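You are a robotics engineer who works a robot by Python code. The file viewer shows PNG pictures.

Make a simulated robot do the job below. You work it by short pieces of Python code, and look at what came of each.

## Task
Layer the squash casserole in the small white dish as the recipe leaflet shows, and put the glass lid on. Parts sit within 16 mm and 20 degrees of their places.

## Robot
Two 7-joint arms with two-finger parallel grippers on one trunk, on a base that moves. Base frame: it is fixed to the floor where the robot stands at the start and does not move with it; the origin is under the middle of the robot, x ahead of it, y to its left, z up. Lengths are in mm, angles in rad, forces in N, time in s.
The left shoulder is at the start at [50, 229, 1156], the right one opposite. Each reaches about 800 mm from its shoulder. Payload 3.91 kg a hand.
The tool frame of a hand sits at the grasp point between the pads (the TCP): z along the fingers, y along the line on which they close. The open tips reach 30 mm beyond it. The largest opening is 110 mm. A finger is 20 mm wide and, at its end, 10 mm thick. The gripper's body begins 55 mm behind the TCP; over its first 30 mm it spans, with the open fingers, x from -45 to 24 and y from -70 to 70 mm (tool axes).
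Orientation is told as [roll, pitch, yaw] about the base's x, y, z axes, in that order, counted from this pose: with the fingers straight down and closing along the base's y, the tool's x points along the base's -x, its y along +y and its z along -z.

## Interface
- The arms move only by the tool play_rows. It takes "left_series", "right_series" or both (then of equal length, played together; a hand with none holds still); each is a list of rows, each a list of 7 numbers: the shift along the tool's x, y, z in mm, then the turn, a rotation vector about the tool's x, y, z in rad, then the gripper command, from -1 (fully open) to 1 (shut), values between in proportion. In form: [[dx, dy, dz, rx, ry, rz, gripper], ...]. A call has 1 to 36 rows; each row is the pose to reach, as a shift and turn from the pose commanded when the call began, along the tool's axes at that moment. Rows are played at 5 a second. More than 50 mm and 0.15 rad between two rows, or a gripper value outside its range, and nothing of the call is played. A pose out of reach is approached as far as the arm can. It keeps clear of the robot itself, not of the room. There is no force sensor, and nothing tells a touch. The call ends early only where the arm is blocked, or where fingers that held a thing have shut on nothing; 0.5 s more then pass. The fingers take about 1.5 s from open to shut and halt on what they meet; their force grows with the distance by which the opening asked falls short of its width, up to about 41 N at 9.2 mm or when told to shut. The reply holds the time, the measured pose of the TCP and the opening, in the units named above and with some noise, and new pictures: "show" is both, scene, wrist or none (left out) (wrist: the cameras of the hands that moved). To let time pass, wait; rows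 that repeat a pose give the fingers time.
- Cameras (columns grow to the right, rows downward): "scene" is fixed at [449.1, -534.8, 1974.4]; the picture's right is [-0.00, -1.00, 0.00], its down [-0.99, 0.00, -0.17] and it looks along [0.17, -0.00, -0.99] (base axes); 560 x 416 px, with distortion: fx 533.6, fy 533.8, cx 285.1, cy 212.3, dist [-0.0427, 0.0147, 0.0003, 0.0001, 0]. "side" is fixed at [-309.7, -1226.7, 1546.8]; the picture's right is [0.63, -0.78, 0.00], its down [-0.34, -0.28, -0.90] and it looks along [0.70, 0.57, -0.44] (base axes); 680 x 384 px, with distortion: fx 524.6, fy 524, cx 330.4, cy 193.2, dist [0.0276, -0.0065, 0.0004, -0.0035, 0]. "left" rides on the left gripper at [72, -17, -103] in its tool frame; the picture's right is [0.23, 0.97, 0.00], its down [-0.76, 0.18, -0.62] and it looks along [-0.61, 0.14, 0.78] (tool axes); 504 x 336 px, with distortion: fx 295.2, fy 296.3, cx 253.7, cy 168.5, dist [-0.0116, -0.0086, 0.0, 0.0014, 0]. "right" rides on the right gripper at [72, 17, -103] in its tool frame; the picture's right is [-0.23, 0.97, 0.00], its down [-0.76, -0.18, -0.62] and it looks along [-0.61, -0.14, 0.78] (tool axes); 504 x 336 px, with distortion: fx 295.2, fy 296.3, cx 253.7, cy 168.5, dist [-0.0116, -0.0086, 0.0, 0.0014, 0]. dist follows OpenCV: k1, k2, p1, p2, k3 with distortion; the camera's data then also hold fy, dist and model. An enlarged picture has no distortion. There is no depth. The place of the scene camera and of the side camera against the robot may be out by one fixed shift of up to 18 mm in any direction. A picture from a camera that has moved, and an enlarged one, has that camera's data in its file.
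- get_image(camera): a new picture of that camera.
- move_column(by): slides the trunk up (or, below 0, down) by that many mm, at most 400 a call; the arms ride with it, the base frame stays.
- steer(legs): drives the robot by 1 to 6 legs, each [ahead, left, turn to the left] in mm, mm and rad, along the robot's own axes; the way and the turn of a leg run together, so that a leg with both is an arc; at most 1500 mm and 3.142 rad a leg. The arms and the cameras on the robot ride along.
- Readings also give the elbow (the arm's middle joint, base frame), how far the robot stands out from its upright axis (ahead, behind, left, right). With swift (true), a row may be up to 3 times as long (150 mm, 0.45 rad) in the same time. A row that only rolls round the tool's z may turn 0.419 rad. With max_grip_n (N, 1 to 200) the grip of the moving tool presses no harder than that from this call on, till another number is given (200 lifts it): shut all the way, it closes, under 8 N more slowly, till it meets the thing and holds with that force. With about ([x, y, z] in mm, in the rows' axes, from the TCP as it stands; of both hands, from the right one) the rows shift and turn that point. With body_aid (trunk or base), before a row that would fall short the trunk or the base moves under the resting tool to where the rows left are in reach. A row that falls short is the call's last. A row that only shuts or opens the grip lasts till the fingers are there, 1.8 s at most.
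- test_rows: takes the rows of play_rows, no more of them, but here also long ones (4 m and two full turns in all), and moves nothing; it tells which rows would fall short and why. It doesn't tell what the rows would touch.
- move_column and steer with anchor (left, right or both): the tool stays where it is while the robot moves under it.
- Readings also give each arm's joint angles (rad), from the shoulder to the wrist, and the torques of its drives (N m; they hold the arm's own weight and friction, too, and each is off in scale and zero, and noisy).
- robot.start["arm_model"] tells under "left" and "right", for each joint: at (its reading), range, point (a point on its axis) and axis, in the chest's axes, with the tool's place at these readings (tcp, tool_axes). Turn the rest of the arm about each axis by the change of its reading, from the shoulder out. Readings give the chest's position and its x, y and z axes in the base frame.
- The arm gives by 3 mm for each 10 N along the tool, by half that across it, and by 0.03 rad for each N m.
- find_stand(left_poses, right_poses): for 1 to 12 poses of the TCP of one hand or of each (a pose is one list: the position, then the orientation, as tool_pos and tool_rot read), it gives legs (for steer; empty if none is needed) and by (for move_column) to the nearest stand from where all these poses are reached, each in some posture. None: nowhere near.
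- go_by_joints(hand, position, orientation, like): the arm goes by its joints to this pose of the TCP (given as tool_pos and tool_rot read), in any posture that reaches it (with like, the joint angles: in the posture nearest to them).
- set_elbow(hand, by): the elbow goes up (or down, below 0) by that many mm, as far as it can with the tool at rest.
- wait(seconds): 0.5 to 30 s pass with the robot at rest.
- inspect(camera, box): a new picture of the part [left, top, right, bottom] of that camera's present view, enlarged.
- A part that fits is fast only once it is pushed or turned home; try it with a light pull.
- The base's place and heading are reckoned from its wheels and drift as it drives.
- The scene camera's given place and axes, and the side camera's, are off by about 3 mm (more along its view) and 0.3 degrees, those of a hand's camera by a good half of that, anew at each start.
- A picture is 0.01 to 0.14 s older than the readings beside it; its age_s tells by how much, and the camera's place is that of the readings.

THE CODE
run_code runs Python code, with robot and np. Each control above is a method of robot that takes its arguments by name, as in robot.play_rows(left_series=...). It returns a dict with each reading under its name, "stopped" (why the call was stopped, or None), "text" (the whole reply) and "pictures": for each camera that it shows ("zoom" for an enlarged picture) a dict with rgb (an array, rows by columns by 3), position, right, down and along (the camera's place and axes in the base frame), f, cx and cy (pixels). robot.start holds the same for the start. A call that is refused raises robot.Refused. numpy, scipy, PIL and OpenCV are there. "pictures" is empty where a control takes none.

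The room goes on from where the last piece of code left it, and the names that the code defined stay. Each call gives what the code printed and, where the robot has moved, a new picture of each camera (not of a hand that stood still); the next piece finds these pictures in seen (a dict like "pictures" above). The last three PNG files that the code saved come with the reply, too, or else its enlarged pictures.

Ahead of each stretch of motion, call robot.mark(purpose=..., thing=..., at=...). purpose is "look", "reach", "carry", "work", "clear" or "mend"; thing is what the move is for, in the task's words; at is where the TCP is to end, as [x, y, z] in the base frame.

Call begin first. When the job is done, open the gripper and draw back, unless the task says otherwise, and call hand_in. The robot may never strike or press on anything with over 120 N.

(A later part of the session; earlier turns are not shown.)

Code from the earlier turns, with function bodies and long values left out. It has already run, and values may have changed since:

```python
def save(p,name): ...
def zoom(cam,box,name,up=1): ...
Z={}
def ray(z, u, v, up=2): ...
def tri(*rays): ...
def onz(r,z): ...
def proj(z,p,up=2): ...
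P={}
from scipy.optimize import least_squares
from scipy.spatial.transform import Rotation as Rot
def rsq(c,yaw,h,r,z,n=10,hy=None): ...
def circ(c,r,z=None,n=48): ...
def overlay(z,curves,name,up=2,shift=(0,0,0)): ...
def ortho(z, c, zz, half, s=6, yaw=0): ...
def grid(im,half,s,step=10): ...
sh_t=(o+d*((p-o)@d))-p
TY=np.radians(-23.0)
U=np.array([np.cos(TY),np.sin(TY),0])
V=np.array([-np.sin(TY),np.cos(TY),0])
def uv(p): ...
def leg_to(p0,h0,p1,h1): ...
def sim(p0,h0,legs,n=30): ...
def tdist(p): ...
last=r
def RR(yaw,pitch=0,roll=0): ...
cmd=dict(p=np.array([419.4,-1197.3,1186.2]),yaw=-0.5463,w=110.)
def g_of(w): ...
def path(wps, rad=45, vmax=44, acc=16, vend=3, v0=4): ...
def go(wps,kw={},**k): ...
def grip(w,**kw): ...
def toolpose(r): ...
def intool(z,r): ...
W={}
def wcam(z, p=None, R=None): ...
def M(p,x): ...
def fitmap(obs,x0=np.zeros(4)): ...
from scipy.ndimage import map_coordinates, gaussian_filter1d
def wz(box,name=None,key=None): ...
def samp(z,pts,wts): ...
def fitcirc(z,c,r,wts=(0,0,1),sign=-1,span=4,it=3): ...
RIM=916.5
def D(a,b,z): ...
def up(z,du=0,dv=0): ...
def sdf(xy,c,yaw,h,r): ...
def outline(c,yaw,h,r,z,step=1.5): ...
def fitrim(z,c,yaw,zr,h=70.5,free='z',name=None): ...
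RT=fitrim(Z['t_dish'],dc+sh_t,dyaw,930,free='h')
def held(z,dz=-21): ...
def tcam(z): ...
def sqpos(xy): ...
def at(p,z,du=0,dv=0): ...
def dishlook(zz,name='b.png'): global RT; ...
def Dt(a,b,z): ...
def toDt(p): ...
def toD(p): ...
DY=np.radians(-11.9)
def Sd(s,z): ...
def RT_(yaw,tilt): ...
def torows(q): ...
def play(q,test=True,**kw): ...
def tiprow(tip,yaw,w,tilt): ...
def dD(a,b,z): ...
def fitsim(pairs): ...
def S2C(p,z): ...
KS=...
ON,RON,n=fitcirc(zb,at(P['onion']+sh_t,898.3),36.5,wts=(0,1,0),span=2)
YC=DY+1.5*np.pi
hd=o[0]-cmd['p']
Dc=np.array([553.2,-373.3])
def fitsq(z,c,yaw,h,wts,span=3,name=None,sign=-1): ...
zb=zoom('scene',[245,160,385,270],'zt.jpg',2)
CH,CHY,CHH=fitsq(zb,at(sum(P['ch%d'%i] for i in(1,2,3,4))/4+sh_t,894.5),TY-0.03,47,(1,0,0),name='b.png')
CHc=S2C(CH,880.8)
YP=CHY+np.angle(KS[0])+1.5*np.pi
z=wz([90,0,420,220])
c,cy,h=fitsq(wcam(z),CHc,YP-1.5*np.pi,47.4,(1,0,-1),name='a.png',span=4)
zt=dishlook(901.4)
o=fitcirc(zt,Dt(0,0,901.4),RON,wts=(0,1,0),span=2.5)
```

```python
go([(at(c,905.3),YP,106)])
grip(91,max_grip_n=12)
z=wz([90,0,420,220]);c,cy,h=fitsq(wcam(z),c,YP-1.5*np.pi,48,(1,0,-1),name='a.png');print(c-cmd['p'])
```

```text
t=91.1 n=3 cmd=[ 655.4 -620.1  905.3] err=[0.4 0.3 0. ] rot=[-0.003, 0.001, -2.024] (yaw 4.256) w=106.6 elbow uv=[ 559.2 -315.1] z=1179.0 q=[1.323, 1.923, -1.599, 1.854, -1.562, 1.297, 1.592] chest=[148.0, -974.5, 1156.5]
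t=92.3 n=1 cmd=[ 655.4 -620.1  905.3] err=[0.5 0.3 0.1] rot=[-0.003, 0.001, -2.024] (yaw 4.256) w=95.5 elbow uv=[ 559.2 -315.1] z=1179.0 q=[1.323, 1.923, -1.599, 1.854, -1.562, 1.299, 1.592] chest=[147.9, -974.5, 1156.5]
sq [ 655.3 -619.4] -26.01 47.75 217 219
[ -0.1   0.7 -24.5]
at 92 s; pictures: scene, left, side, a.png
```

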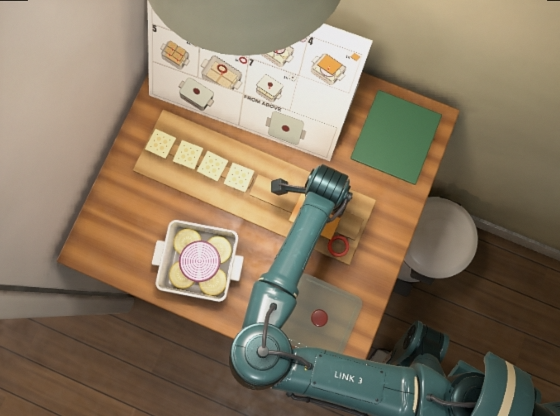

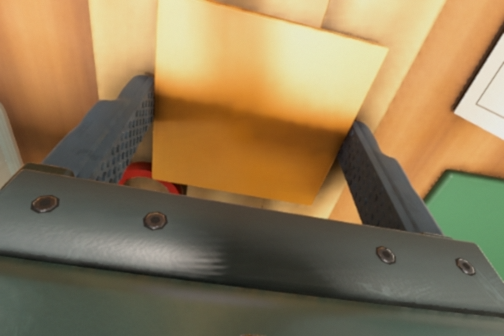

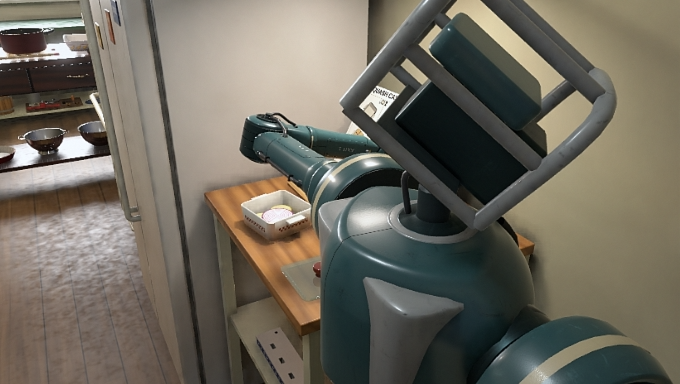

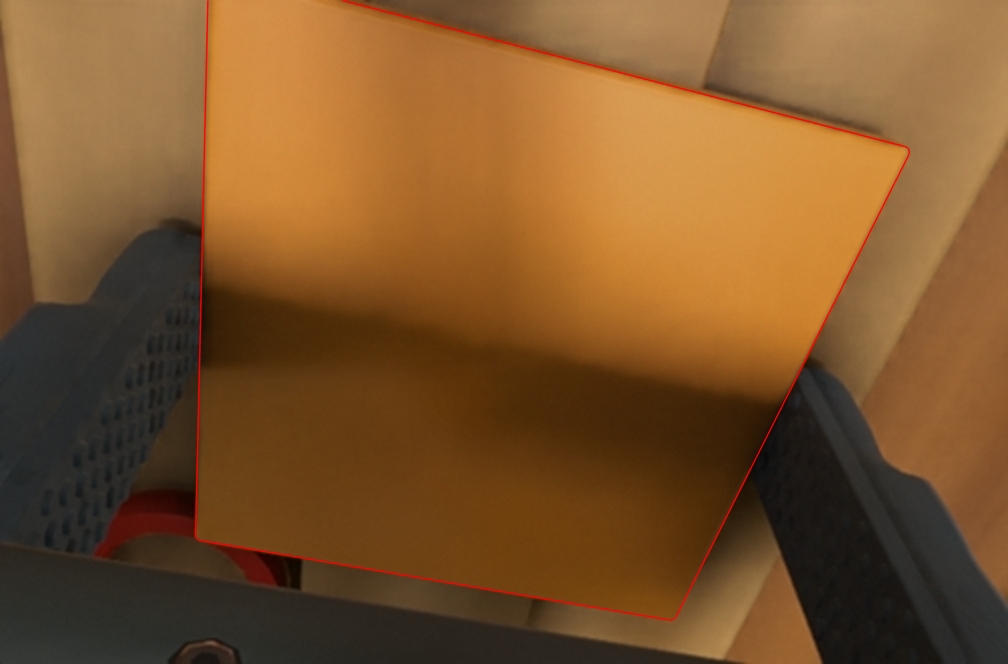

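```python
robot.mark(purpose='carry',thing='cheese slice',at=D(0,0,917).tolist())
go([(up(982),YP,91),(D(0,0,982),YC,91),(D(0,0,955),YC,91)],rad=[40,22],vmax=36,acc=12)
z=wz([40,0,470,280]);x=fitrim(wcam(z),Dc,DY,RIM,h=70.6,free=None,name='a.png')
c,cy,h=fitsq(wcam(z),cmd['p']+[0,0,-24.5],DY,48,(1,0,-1));print(c-cmd['p'])
zs=zoom('side',[230,180,325,245],'c.png',2)
```

```text
t=95.4 n=13 cmd=[ 553.2 -373.3  955. ] err=[ 2.  -0.6  1. ] rot=[0.0, -0.004, -1.781] (yaw 4.505) w=95.4 elbow uv=[ 457.3 -347.8] z=1178.4 q=[1.457, 2.271, -1.611, 1.368, -1.47, 1.464, 1.0] chest=[148.0, -974.5, 1157.1]
rim [ 552.3 -372.2] -11.87 [916.5, 70.6] n 104 159
sq [ 553.  -372.7] -11.76 47.81 212 213
[ -0.2   0.6 -24.5]
at 95 s; pictures: scene, left, side, a.png, c.png
```

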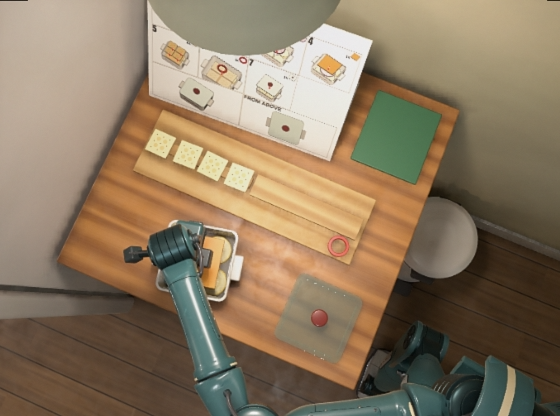

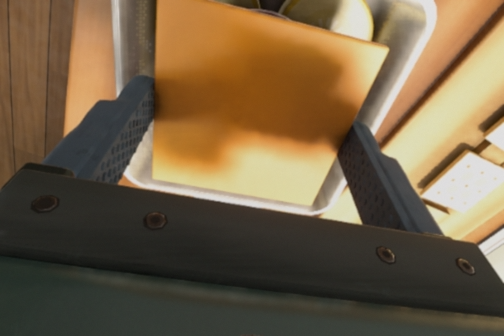

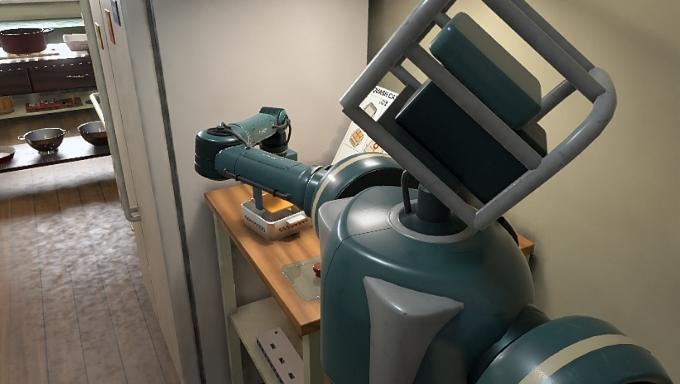

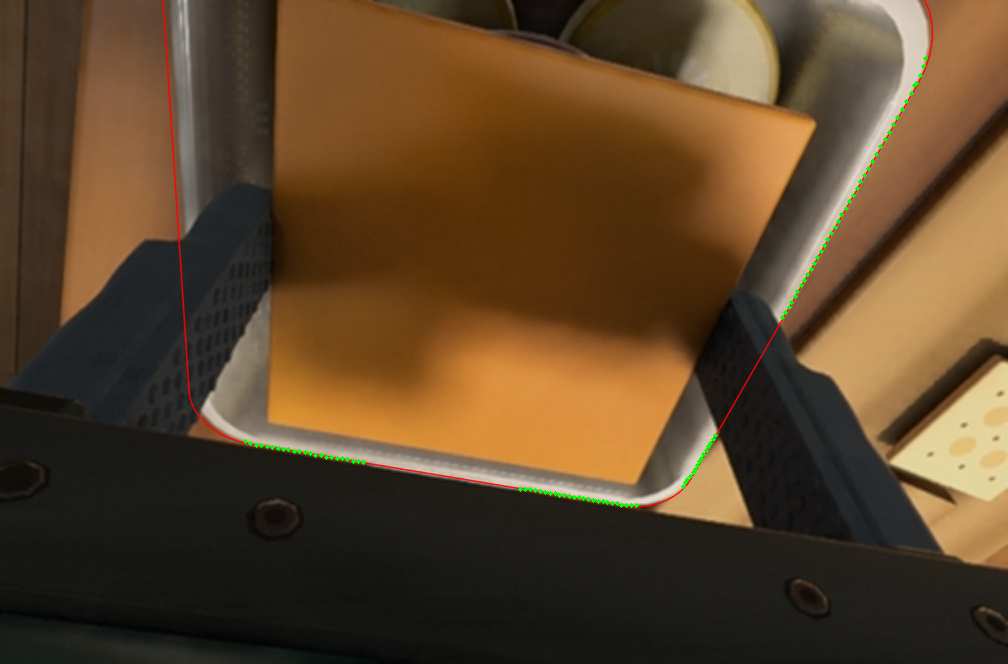

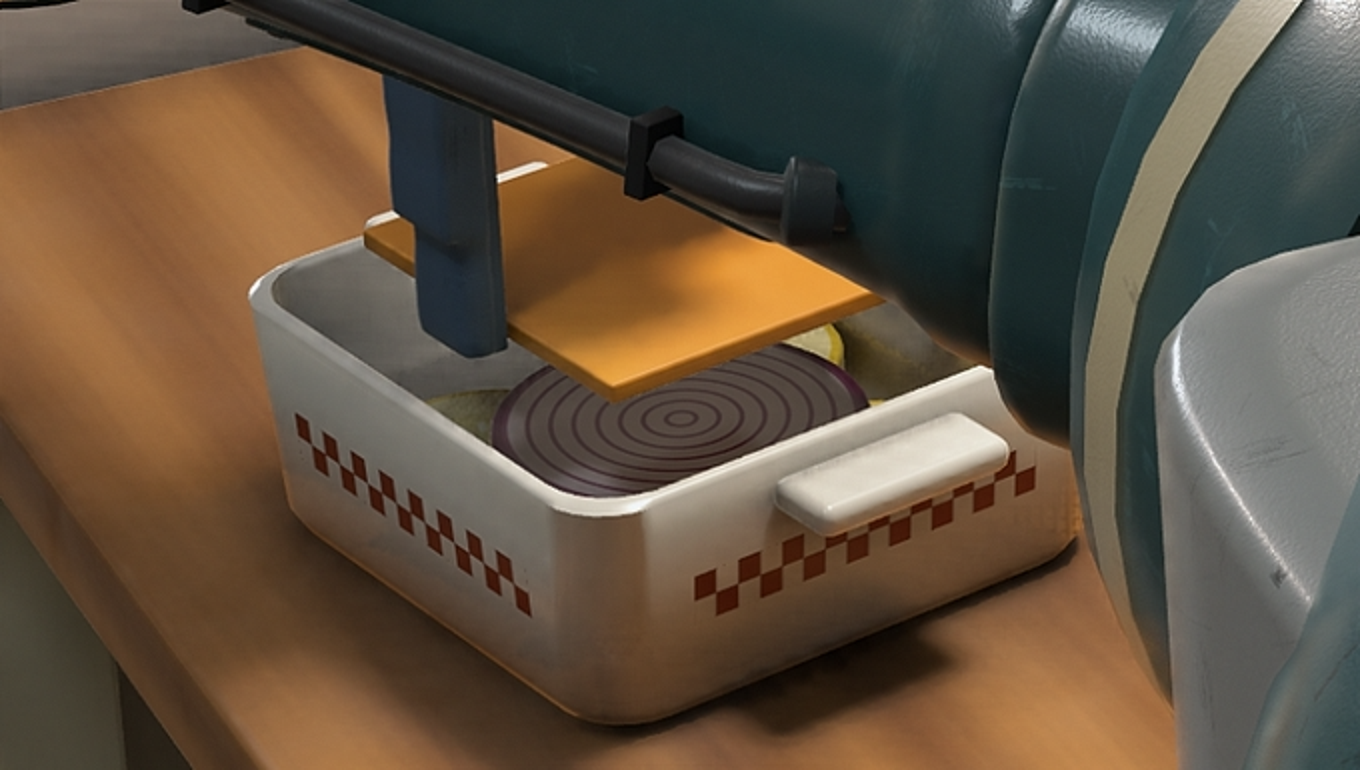

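```python
x=fitrim(wcam(z),Dc,DY,RIM-1.5,h=70.6,free='z')
tgt=x[:2]-(c-cmd['p'])[:2];print(tgt);assert np.linalg.norm(tgt-Dc)<2.5
go([(at(tgt,916.6),YC,91)],vmax=14,acc=6)
robot.mark(purpose='clear',thing='cheese slice',at=up(1000).tolist())
grip(100)
z=wz([90,0,420,220]);c,cy,h=fitsq(wcam(z),cmd['p']+[0,0,-24.5],DY,48,(1,0,-1),name='a.png');print(c-cmd['p'])
zt=dishlook(905.4);zs=zoom('side',[230,180,325,245],'c.png',2)
```

```text
rim [ 552.8 -373.7] -11.87 [915.07, 70.6] n 145 160
[ 553.  -374.3]
t=96.8 n=5 cmd=[ 553.  -374.3  916.6] err=[ 1.   0.6 -1.1] rot=[0.0, -0.004, -1.782] (yaw 4.505) w=95.4 elbow uv=[ 455.  -345.8] z=1167.2 q=[1.496, 2.257, -1.737, 1.365, -1.473, 1.365, 1.002] chest=[148.0, -974.4, 1157.1]
t=97.4 n=1 cmd=[ 553.  -374.3  916.6] err=[ 0.9  0.7 -1. ] rot=[0.0, -0.004, -1.781] (yaw 4.505) w=100.6 elbow uv=[ 455.  -345.8] z=1167.2 q=[1.496, 2.257, -1.737, 1.365, -1.473, 1.365, 1.002] chest=[147.9, -974.5, 1157.1]
sq [ 552.8 -373.6] -11.71 47.44 191 219
[ -0.2   0.7 -24.5]
rim [ 532.2 -362.5] -10.88 [930.0, 70.6] n 215 217
at 97 s; pictures: scene, left, side, a.png, b.png, c.png
```

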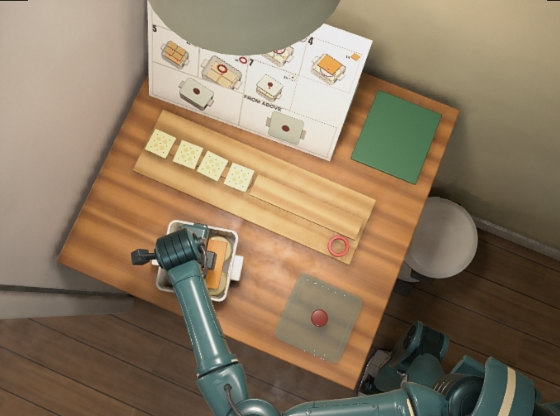

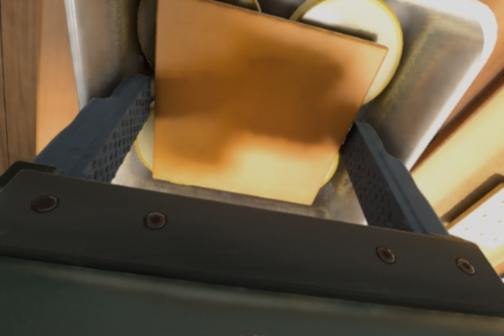

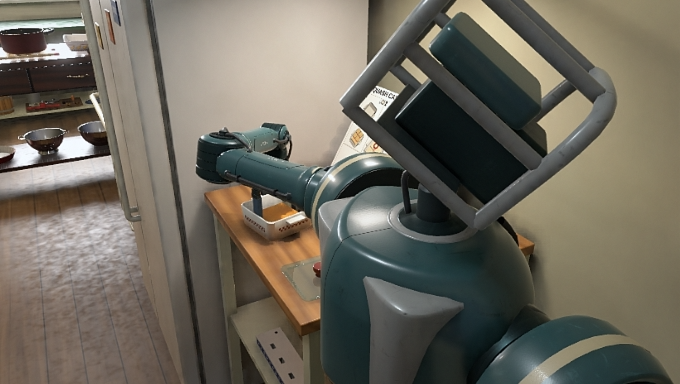

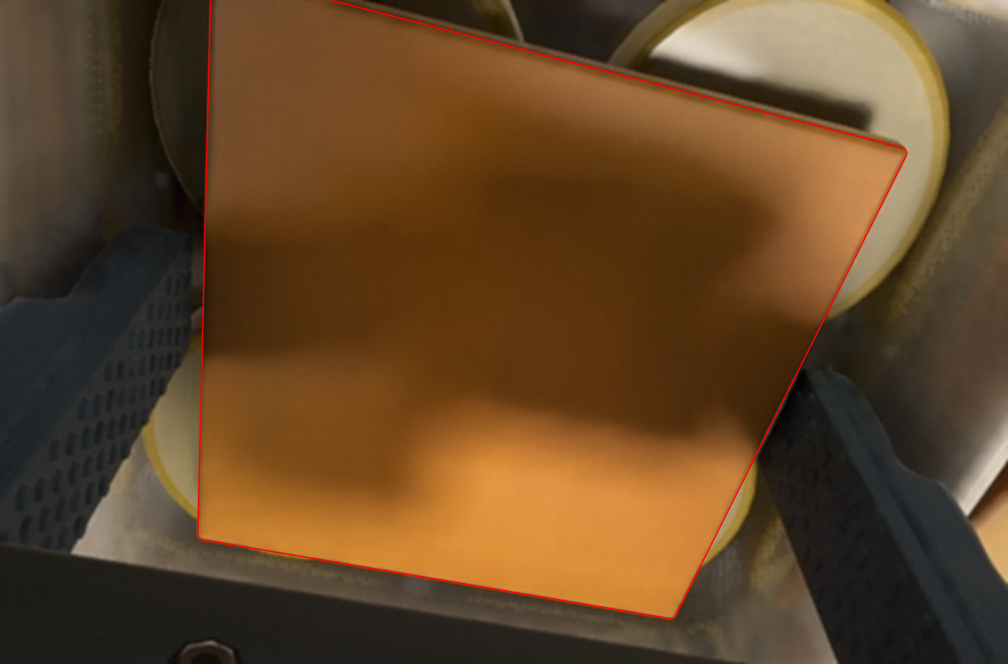

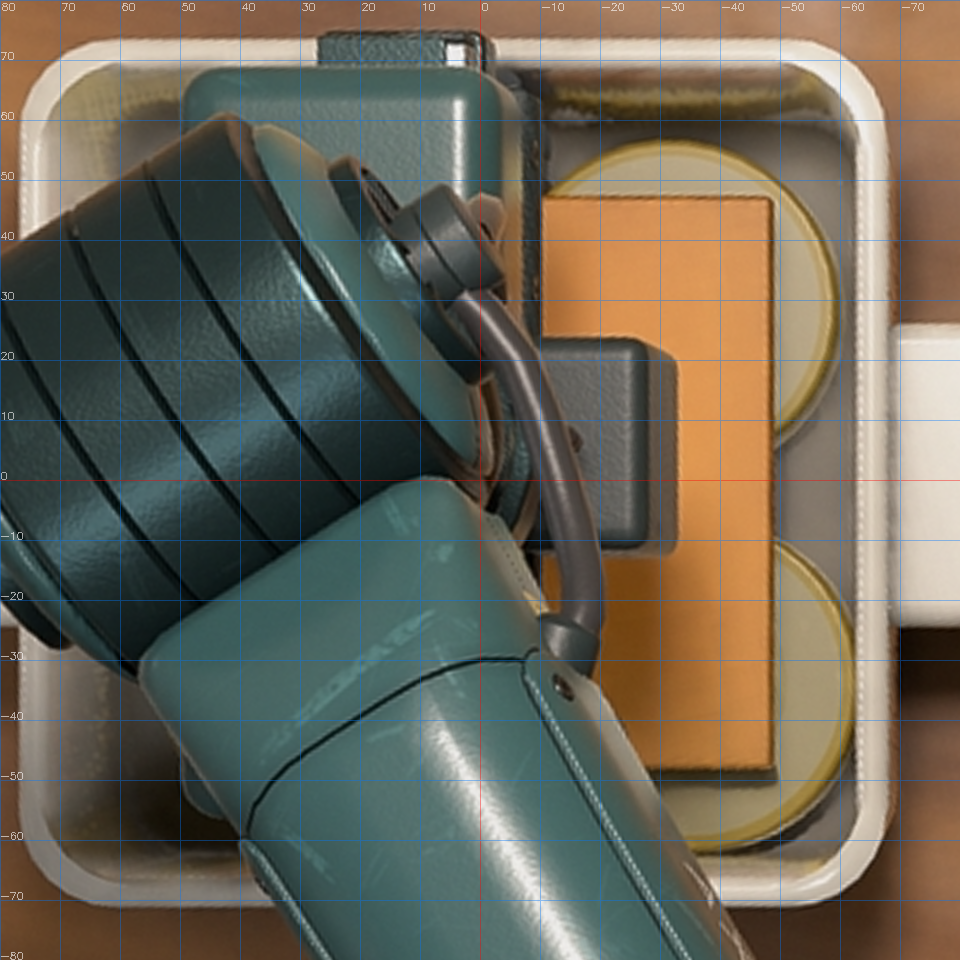

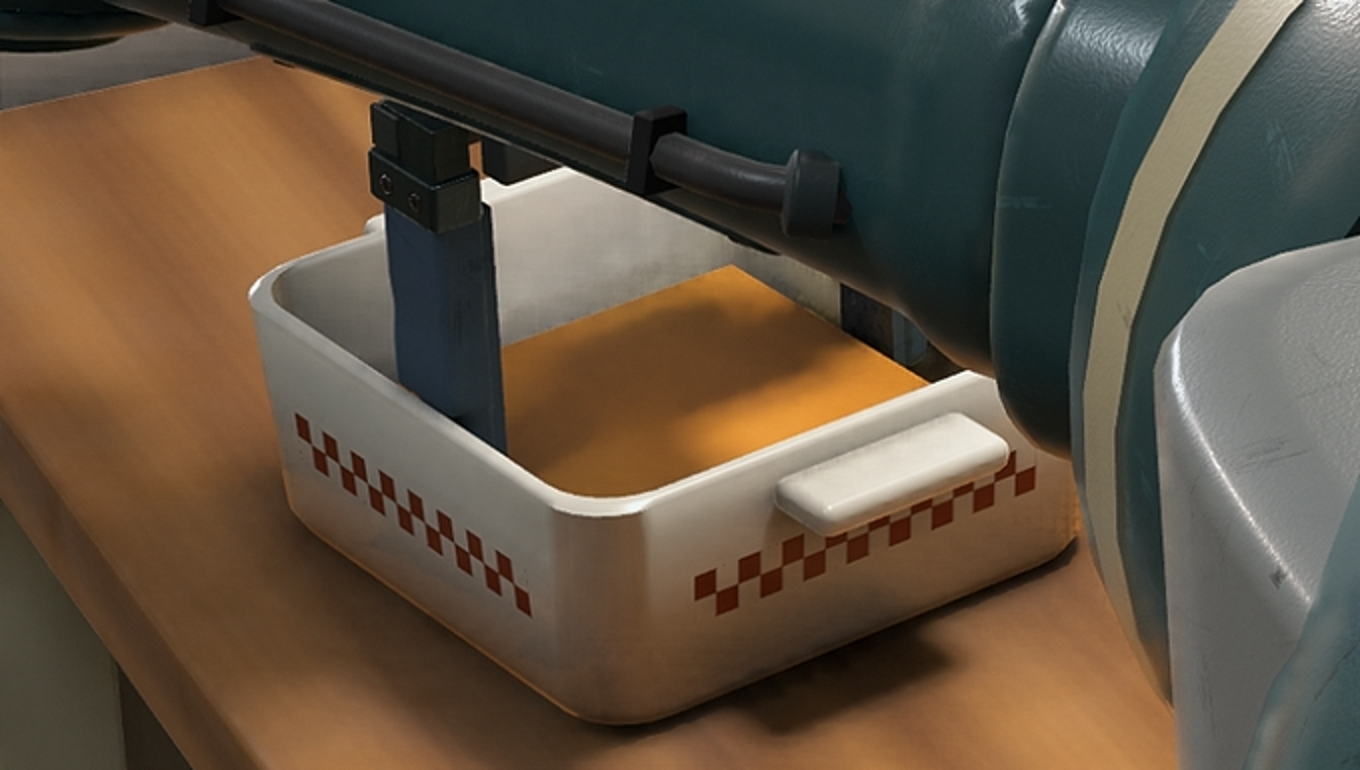

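```python
hx,hy,hh=last['robot x, y, heading'];hh=-0.5465
def rel(a,l,z): return np.array([hx+a*np.cos(hh)-l*np.sin(hh),hy+a*np.sin(hh)+l*np.cos(hh),z])
robot.mark(purpose='clear',thing='cheese slice',at=rel(235,570,1015).tolist())
go([(up(990),YC,100),(rel(235,570,1015),np.radians(150),66)],rad=35)
zt=dishlook(905.4);c,cy,h=fitsq(zt,Dt(0,0,905.4),RT[2],47.5,(1,0,-1));print(toDt(c))
via=S2C(180*U-810*V,0);end=S2C(185*U-395*V,0)-[6,-6,0]
h1=np.radians(-37);h2=np.radians(-69)
legs=[leg_to((hx,hy),hh,via,h1),leg_to(via,h1,end,h2)]
s=sim((hx,hy),hh,legs)
def C2S(p): w=(complex(p[0],p[1])-KS[1])/KS[0];return np.array([w.real,w.imag])
print(legs);print(np.array([tdist(C2S(q)) for q in s])[::2])
print(np.array([uv(C2S(q[:2]+Rot.from_euler('z',q[2]).as_matrix()[:2,:2]@[235,570])) for q in s])[::6])
```

```text
t=101.4 n=18 cmd=[ 641.5 -608.6 1015. ] err=[ 0.3 -0.1 -0.2] rot=[0.0, 0.002, 2.618] (yaw 2.618) w=67.5 elbow uv=[ 529.7 -316.7] z=1178.4 q=[1.419, 2.011, -1.323, 1.89, -1.475, 1.655, -0.086] chest=[148.0, -974.6, 1156.5]
rim [ 532.1 -362.5] -10.86 [930.0, 70.6] n 293 294
sq [ 531.6 -363.4] -10.86 47.61 240 240
[-0.4 -1. ]
[[-327.02771520421504, -29.10971667689008, -0.09927182323790196], [-207.14265670605056, 371.79445741737266, -0.5585053606381853]]
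[325.8 327.3 330.1 334.1 339.3 345.7 353.2 361.7 371.2 381.6 392.8 404.7
 417.3 430.5 444.3 445.5 434.1 423.3 413.2 403.8 395.1 387.3 380.4 374.5
 369.6 365.7 362.2 357.7 352.1 345.6]
[[ 797.9 -303.7]
 [ 743.1 -306.7]
 [ 688.3 -308.7]
 [ 633.5 -309.5]
 [ 578.7 -309.3]
 [ 538.5 -301.4]
 [ 573.6 -262.1]
 [ 612.9 -227. ]
 [ 655.9 -196.4]
 [ 702.  -170.9]]
at 101 s; pictures: scene, left, side, b.png
```

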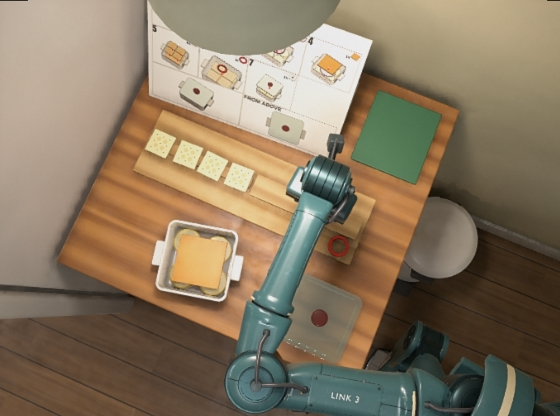

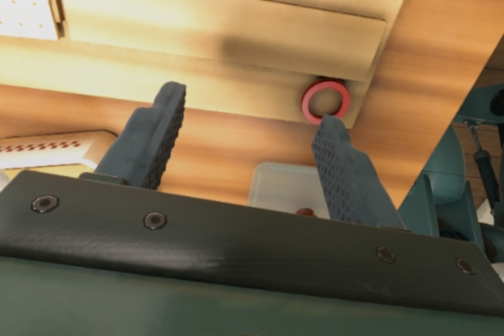

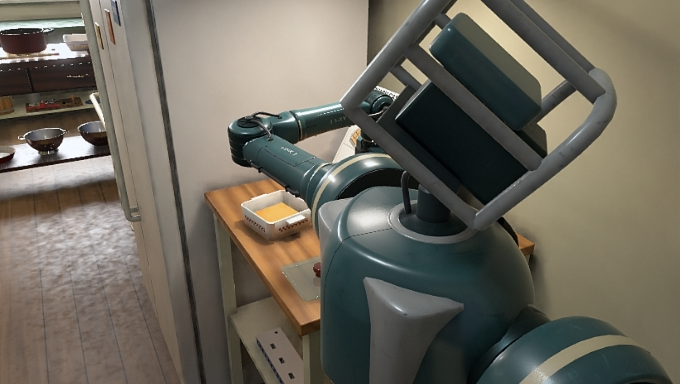

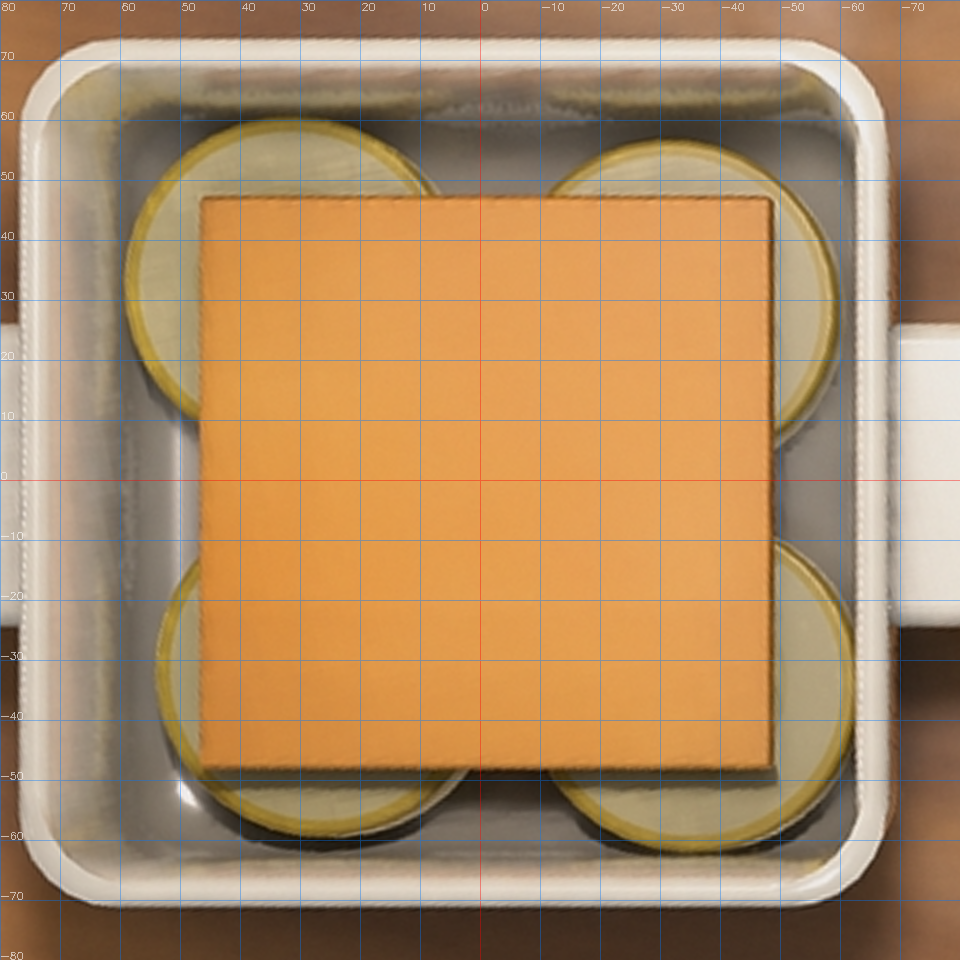

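```python
robot.mark(purpose='reach',thing='cracker',at=S2C(P['c4'],907).tolist())
r=robot.steer(legs=legs);last=r;print(r['text'])
cmd.update(p=np.array(r['left_tool_pos']),yaw=r['left_tool_rot'][2]);cmd['p'][2]=1015.
z=wz([0,0,504,290],'a.png','s2')
```

```text
t: 106.9
left_tool_pos: [642.8, -459.9, 1015.2]
left_tool_rot: [0.002, 0.002, 1.934]
left_grip_width: 67.5
left_joint angles: [1.419, 2.011, -1.323, 1.887, -1.473, 1.655, -0.087]
left_joint torques: [0.73, 2.39, 5.4, 0.05, 0.0, -0.19, -0.07]
left_elbow: [498.0, -199.5, 1177.2]
right_tool_pos: [-192.8, -857.7, 1162.2]
right_tool_rot: [-0.002, -0.002, -1.23]
right_grip_width: 109.8
right_joint angles: [-0.073, 2.009, 0.503, 2.007, -0.993, 1.73, -2.529]
right_joint torques: [8.07, 11.96, 3.42, -2.69, 0.02, 0.03, -0.04]
right_elbow: [-425.1, -674.2, 1295.1]
trunk travel left (down, up): [-376.0, 127.0]
robot x, y, heading: [28.9, -433.4, -1.225]
stands out: [376.0, 295.0, 628.0, 578.0]
chest position: [28.3, -430.6, 1155.5]
chest axes: [[0.3346, -0.9423, 0.0003], [0.9423, 0.3346, -0.0005], [0.0004, 0.0005, 1.0]]
at 107 s; pictures: scene, right, left, side, a.png
```

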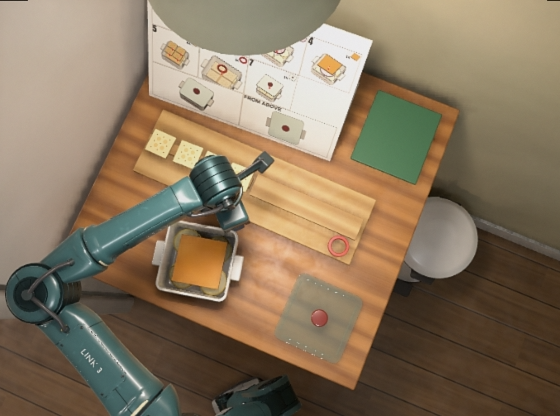

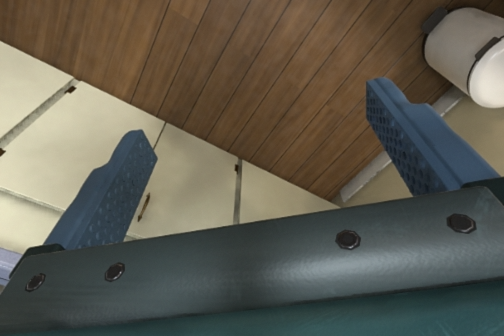

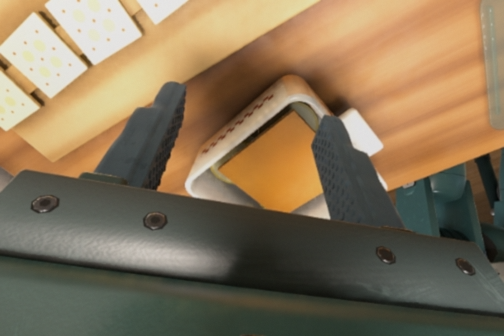

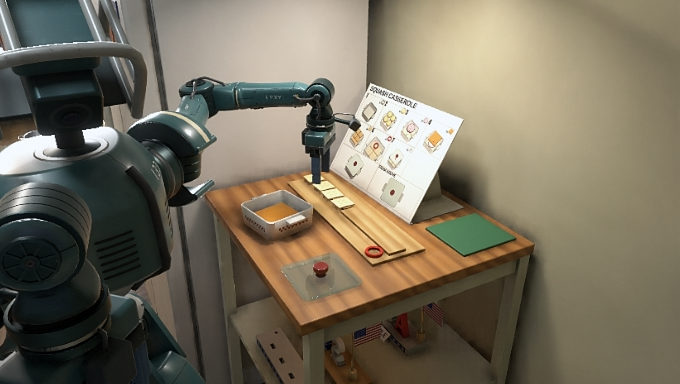

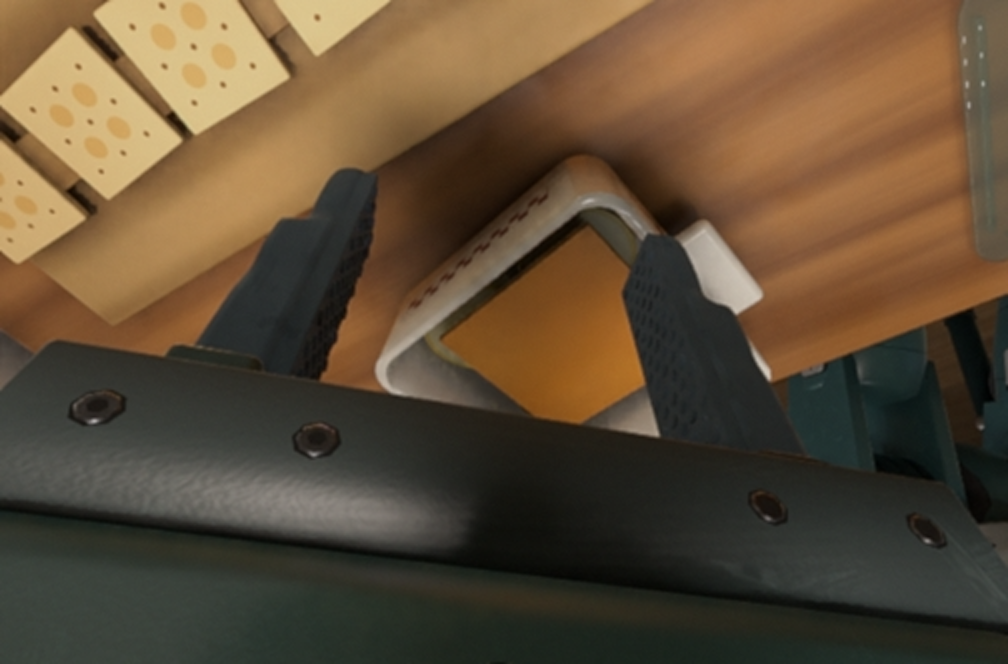

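```python
cmd['yaw']=1.9347
CR={}
for k,px in dict(c1=(254,318),c2=(482,411),c3=(685,504),c4=(903,598)).items():
    CR[k]=fitsq(Z['t_crk'],onz(ray(Z['t_crk'],*px),895),TY,24.8,(0,1,0))
zc=wcam(W['s2'])
pairs=[(CR['c2'][0],onz(ray(zc,90,122),881.4)),(CR['c3'][0],onz(ray(zc,193,45),881.4)),
 (onz(ray(Z['t_dish'],941,388),924)+[.5,.3,0],onz(ray(zc,705,223),910.4)),(onz(ray(Z['t_dish'],904,585),924)+[.5,.3,0],onz(ray(zc,761,294),910.4))]
KS=fitsim(pairs);print(S2C(RT,0),S2C(CR['c4'][0],0))
assert abs(abs(KS[0])-1)<0.02
def crk_pose(k): return S2C(CR[k][0],881.4),CR[k][1]+np.angle(KS[0])+np.pi/2
c,YP=crk_pose('c4')
robot.mark(purpose='reach',thing='cracker',at=at(c,907).tolist())
go([(at(c,965,-10,0),YP,64),(at(c,928),YP,64)],rad=35,vmax=40)
z=wz([140,30,370,190]);c,cy,h=fitsq(wcam(z),c,YP-np.pi/2,24.8,(0,1,0),span=5,name='a.png');print(c-cmd['p'],np.degrees(YP)-90)
zoom('side',[295,165,375,220],'b.png',2);
```

```text
sq [ 780.4 -273.1] -25.12 24.7 237 237
sq [ 755.8 -332. ] -21.66 24.7 237 237
sq [ 731.3 -384. ] -26.87 24.71 238 238
sq [ 706.7 -439.5] -22.01 24.68 237 237
sim 0.9972210786035584 -2.0366836156873664 [0.6 0.5 0.7 0.7]
[ 556.8 -385.5    0. ] [ 728.  -468.3    0. ]
t=109.2 n=10 cmd=[ 728.  -468.3  928. ] err=[-0.6  1.1  0.4] rot=[0.0, -0.003, 1.154] (yaw 1.151) w=64.1 elbow uv=[585.3 -19.4] z=1165.7 q=[1.372, 1.817, -1.552, 1.496, -1.51, 1.401, -1.084] chest=[27.8, -430.4, 1155.6]
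sq [ 727.1 -469.7] -24.36 24.84 218 218
[ -0.9  -1.3 -46.6] -24.045039015777192
at 109 s; pictures: scene, left, side, a.png, b.png
```

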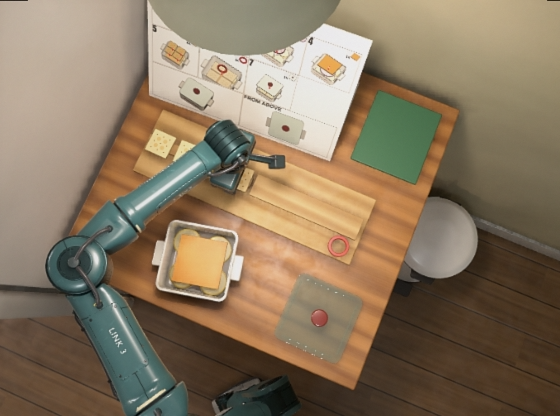

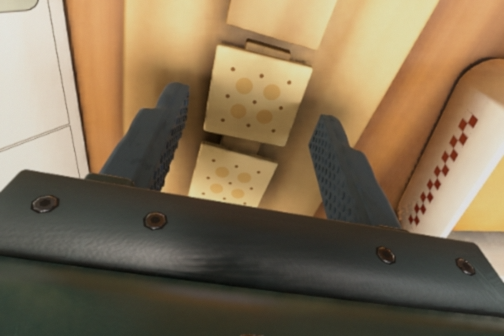

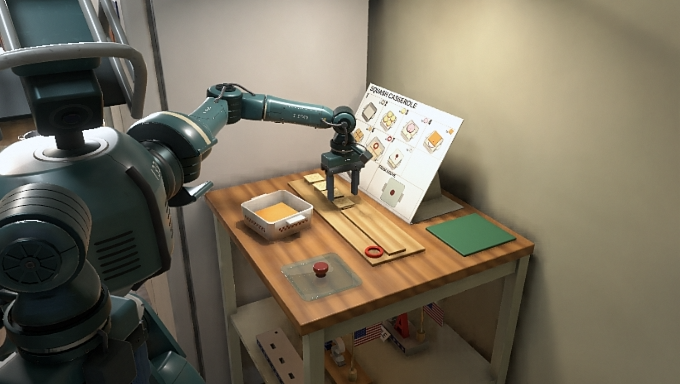

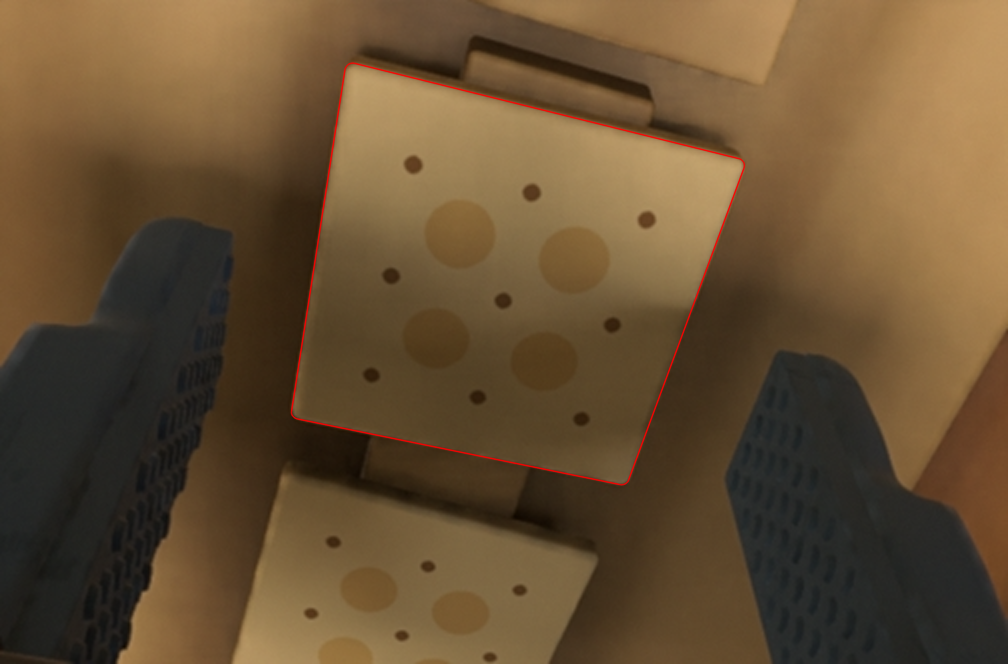

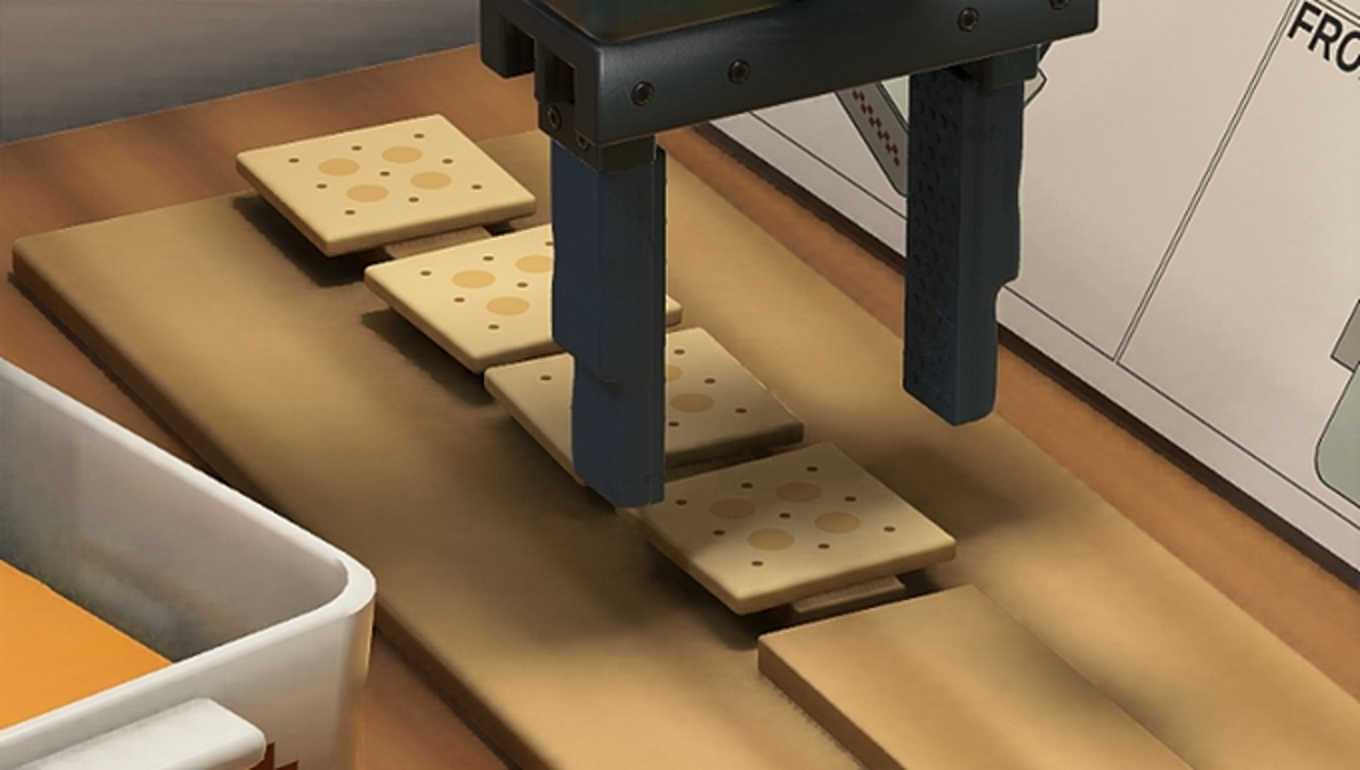

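```python
KS[1]+=complex(*(c-cmd['p'])[:2])*0.7
YP=cy+np.pi/2
go([(at(c,907),YP,60)])
grip(45)
z=wz([140,30,370,210]);c,cy,h=fitsq(wcam(z),c,YP-np.pi/2,24.8,(0,1,0),name='a.png');print(c-cmd['p'])
zoom('side',[310,175,375,220],'b.png',2);
```

```text
t=110.3 n=3 cmd=[ 727.1 -469.7  907. ] err=[0.4 0.2 1. ] rot=[0.001, -0.001, 1.147] (yaw 1.146) w=61.7 elbow uv=[588.2 -22.4] z=1167.5 q=[1.346, 1.801, -1.593, 1.489, -1.499, 1.335, -1.087] chest=[27.9, -430.4, 1155.6]
t=111.4 n=1 cmd=[ 727.1 -469.7  907. ] err=[0.2 0.4 0.9] rot=[0.001, -0.001, 1.147] (yaw 1.146) w=49.2 elbow uv=[588.2 -22.4] z=1167.5 q=[1.346, 1.801, -1.593, 1.489, -1.499, 1.335, -1.086] chest=[27.8, -430.4, 1155.6]
sq [ 727.6 -469.7] -24.34 24.67 187 201
[  0.5  -0.  -25.6]
at 111 s; pictures: scene, left, side, a.png, b.png
```

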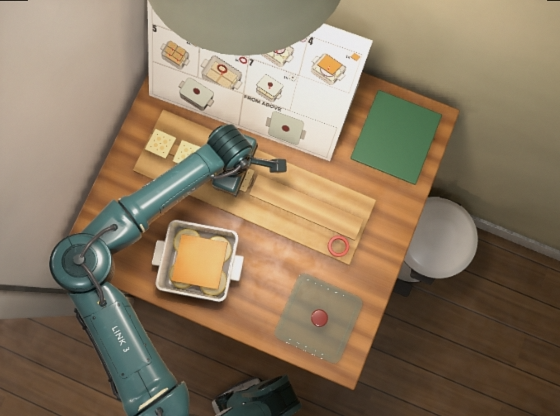

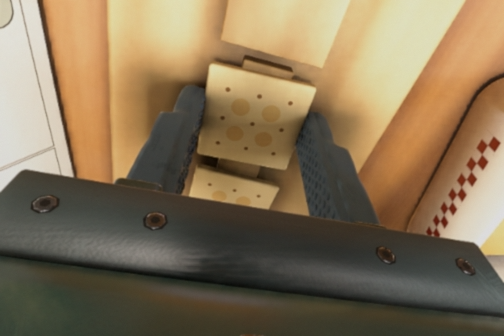

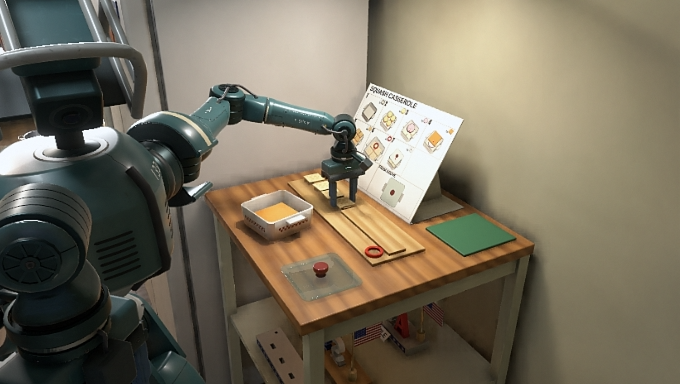

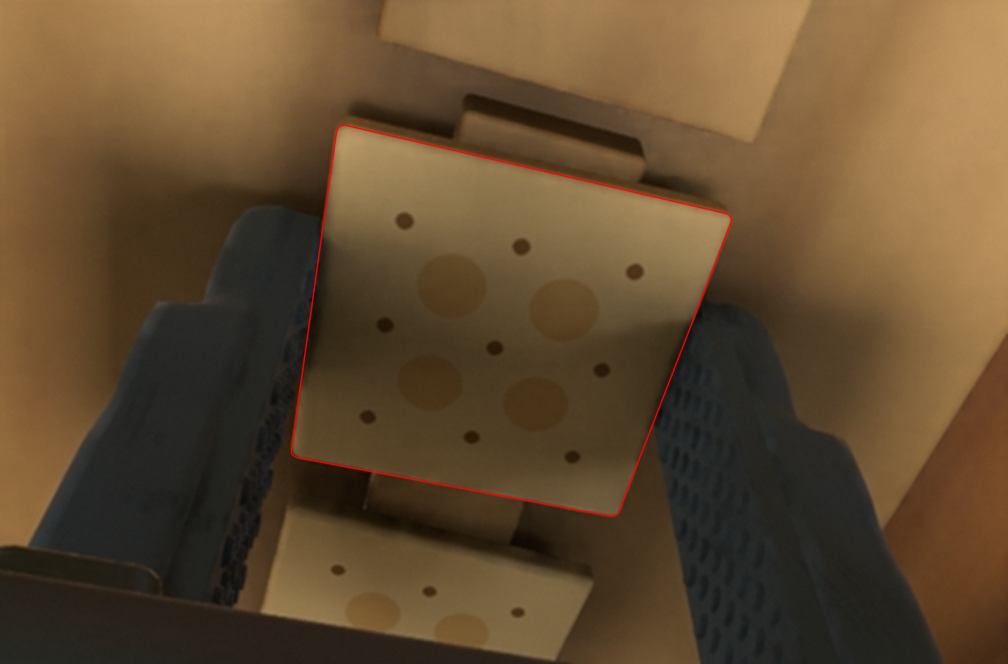

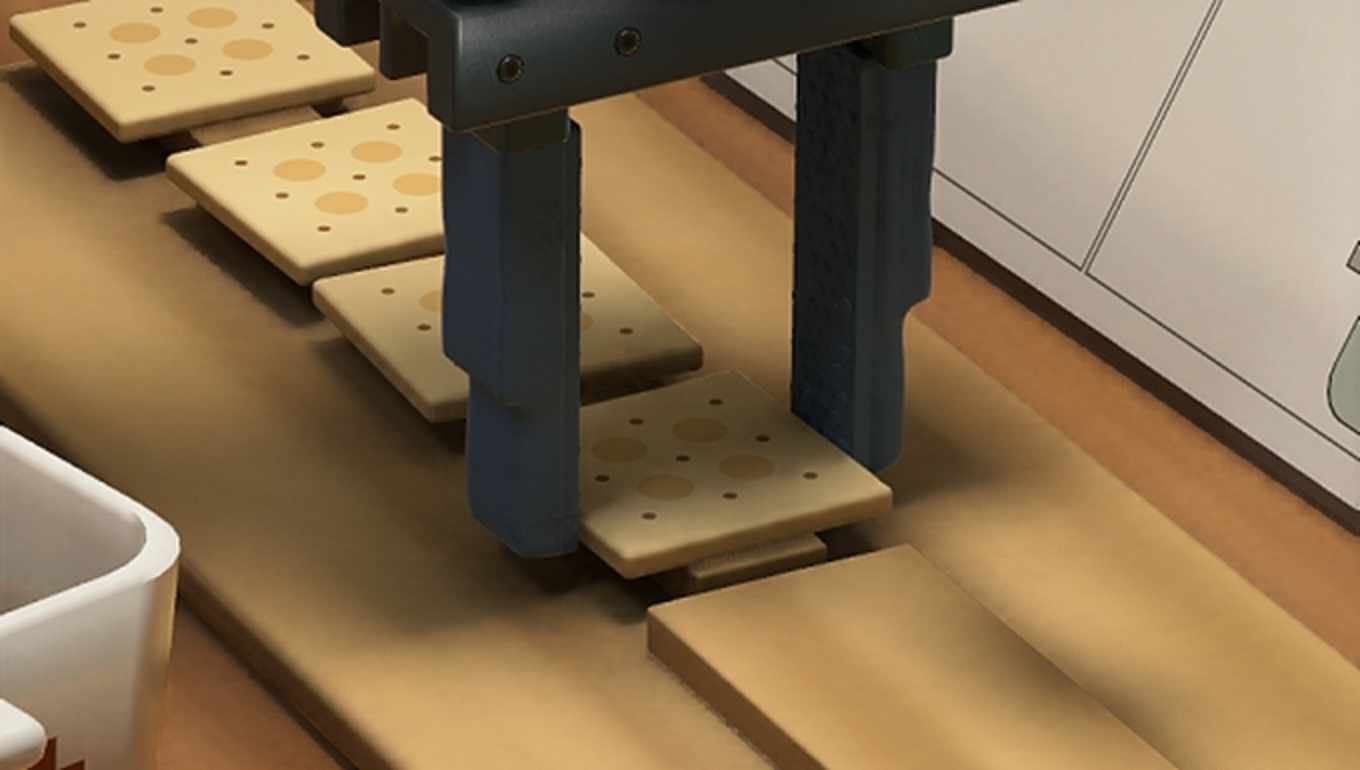

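```python
Dc=S2C(RT,0)[:2];DY=RT[2]+np.angle(KS[0]);YC=DY+np.pi/2
def carry_crk(a,b):
    global Dc,DY,hd,hyaw,dzr
    robot.mark(purpose='carry',thing='cracker',at=D(a,b,922).tolist())
    go([(up(978),cmd['yaw'],45),(D(a,b,978),DY+np.pi/2,45),(D(a,b,955),DY+np.pi/2,45)],rad=[38,20],vmax=38,acc=14)
    z=wz([0,0,504,290]);x=fitrim(wcam(z),Dc,DY,RIM,h=70.6,free='z',name='a.png');dzr=x[3]-RIM
    z=wz([140,30,370,210]);c,cy,h=fitsq(wcam(z),cmd['p']+[0,0,-26],cmd['yaw']-np.pi/2,24.8,(1,1,-2),span=2);hd=c-cmd['p'];print('held',hd,'was',Dc,np.degrees(DY))
    return x
x=carry_crk(-26,26.3)
zoom('side',[230,165,325,245],'c.png',2);
```

```text
t=114.5 n=11 cmd=[ 536.7 -354.9  955. ] err=[-0.2  0.6  2. ] rot=[0.003, 0.0, 1.341] (yaw 1.346) w=49.3 elbow uv=[379.6  41.3] z=1189.0 q=[1.442, 2.52, -1.592, 2.314, -1.555, 1.429, -0.78] chest=[27.2, -431.1, 1157.0]
rim [ 555.7 -384.3] -12.65 [915.2, 70.6] n 143 143
sq [ 537.3 -355.2] -12.9 25.04 167 212
held [  0.6  -0.2 -26. ] was [ 556.1 -386.4] -12.897340585026884
at 115 s; pictures: scene, left, side, a.png, c.png
```

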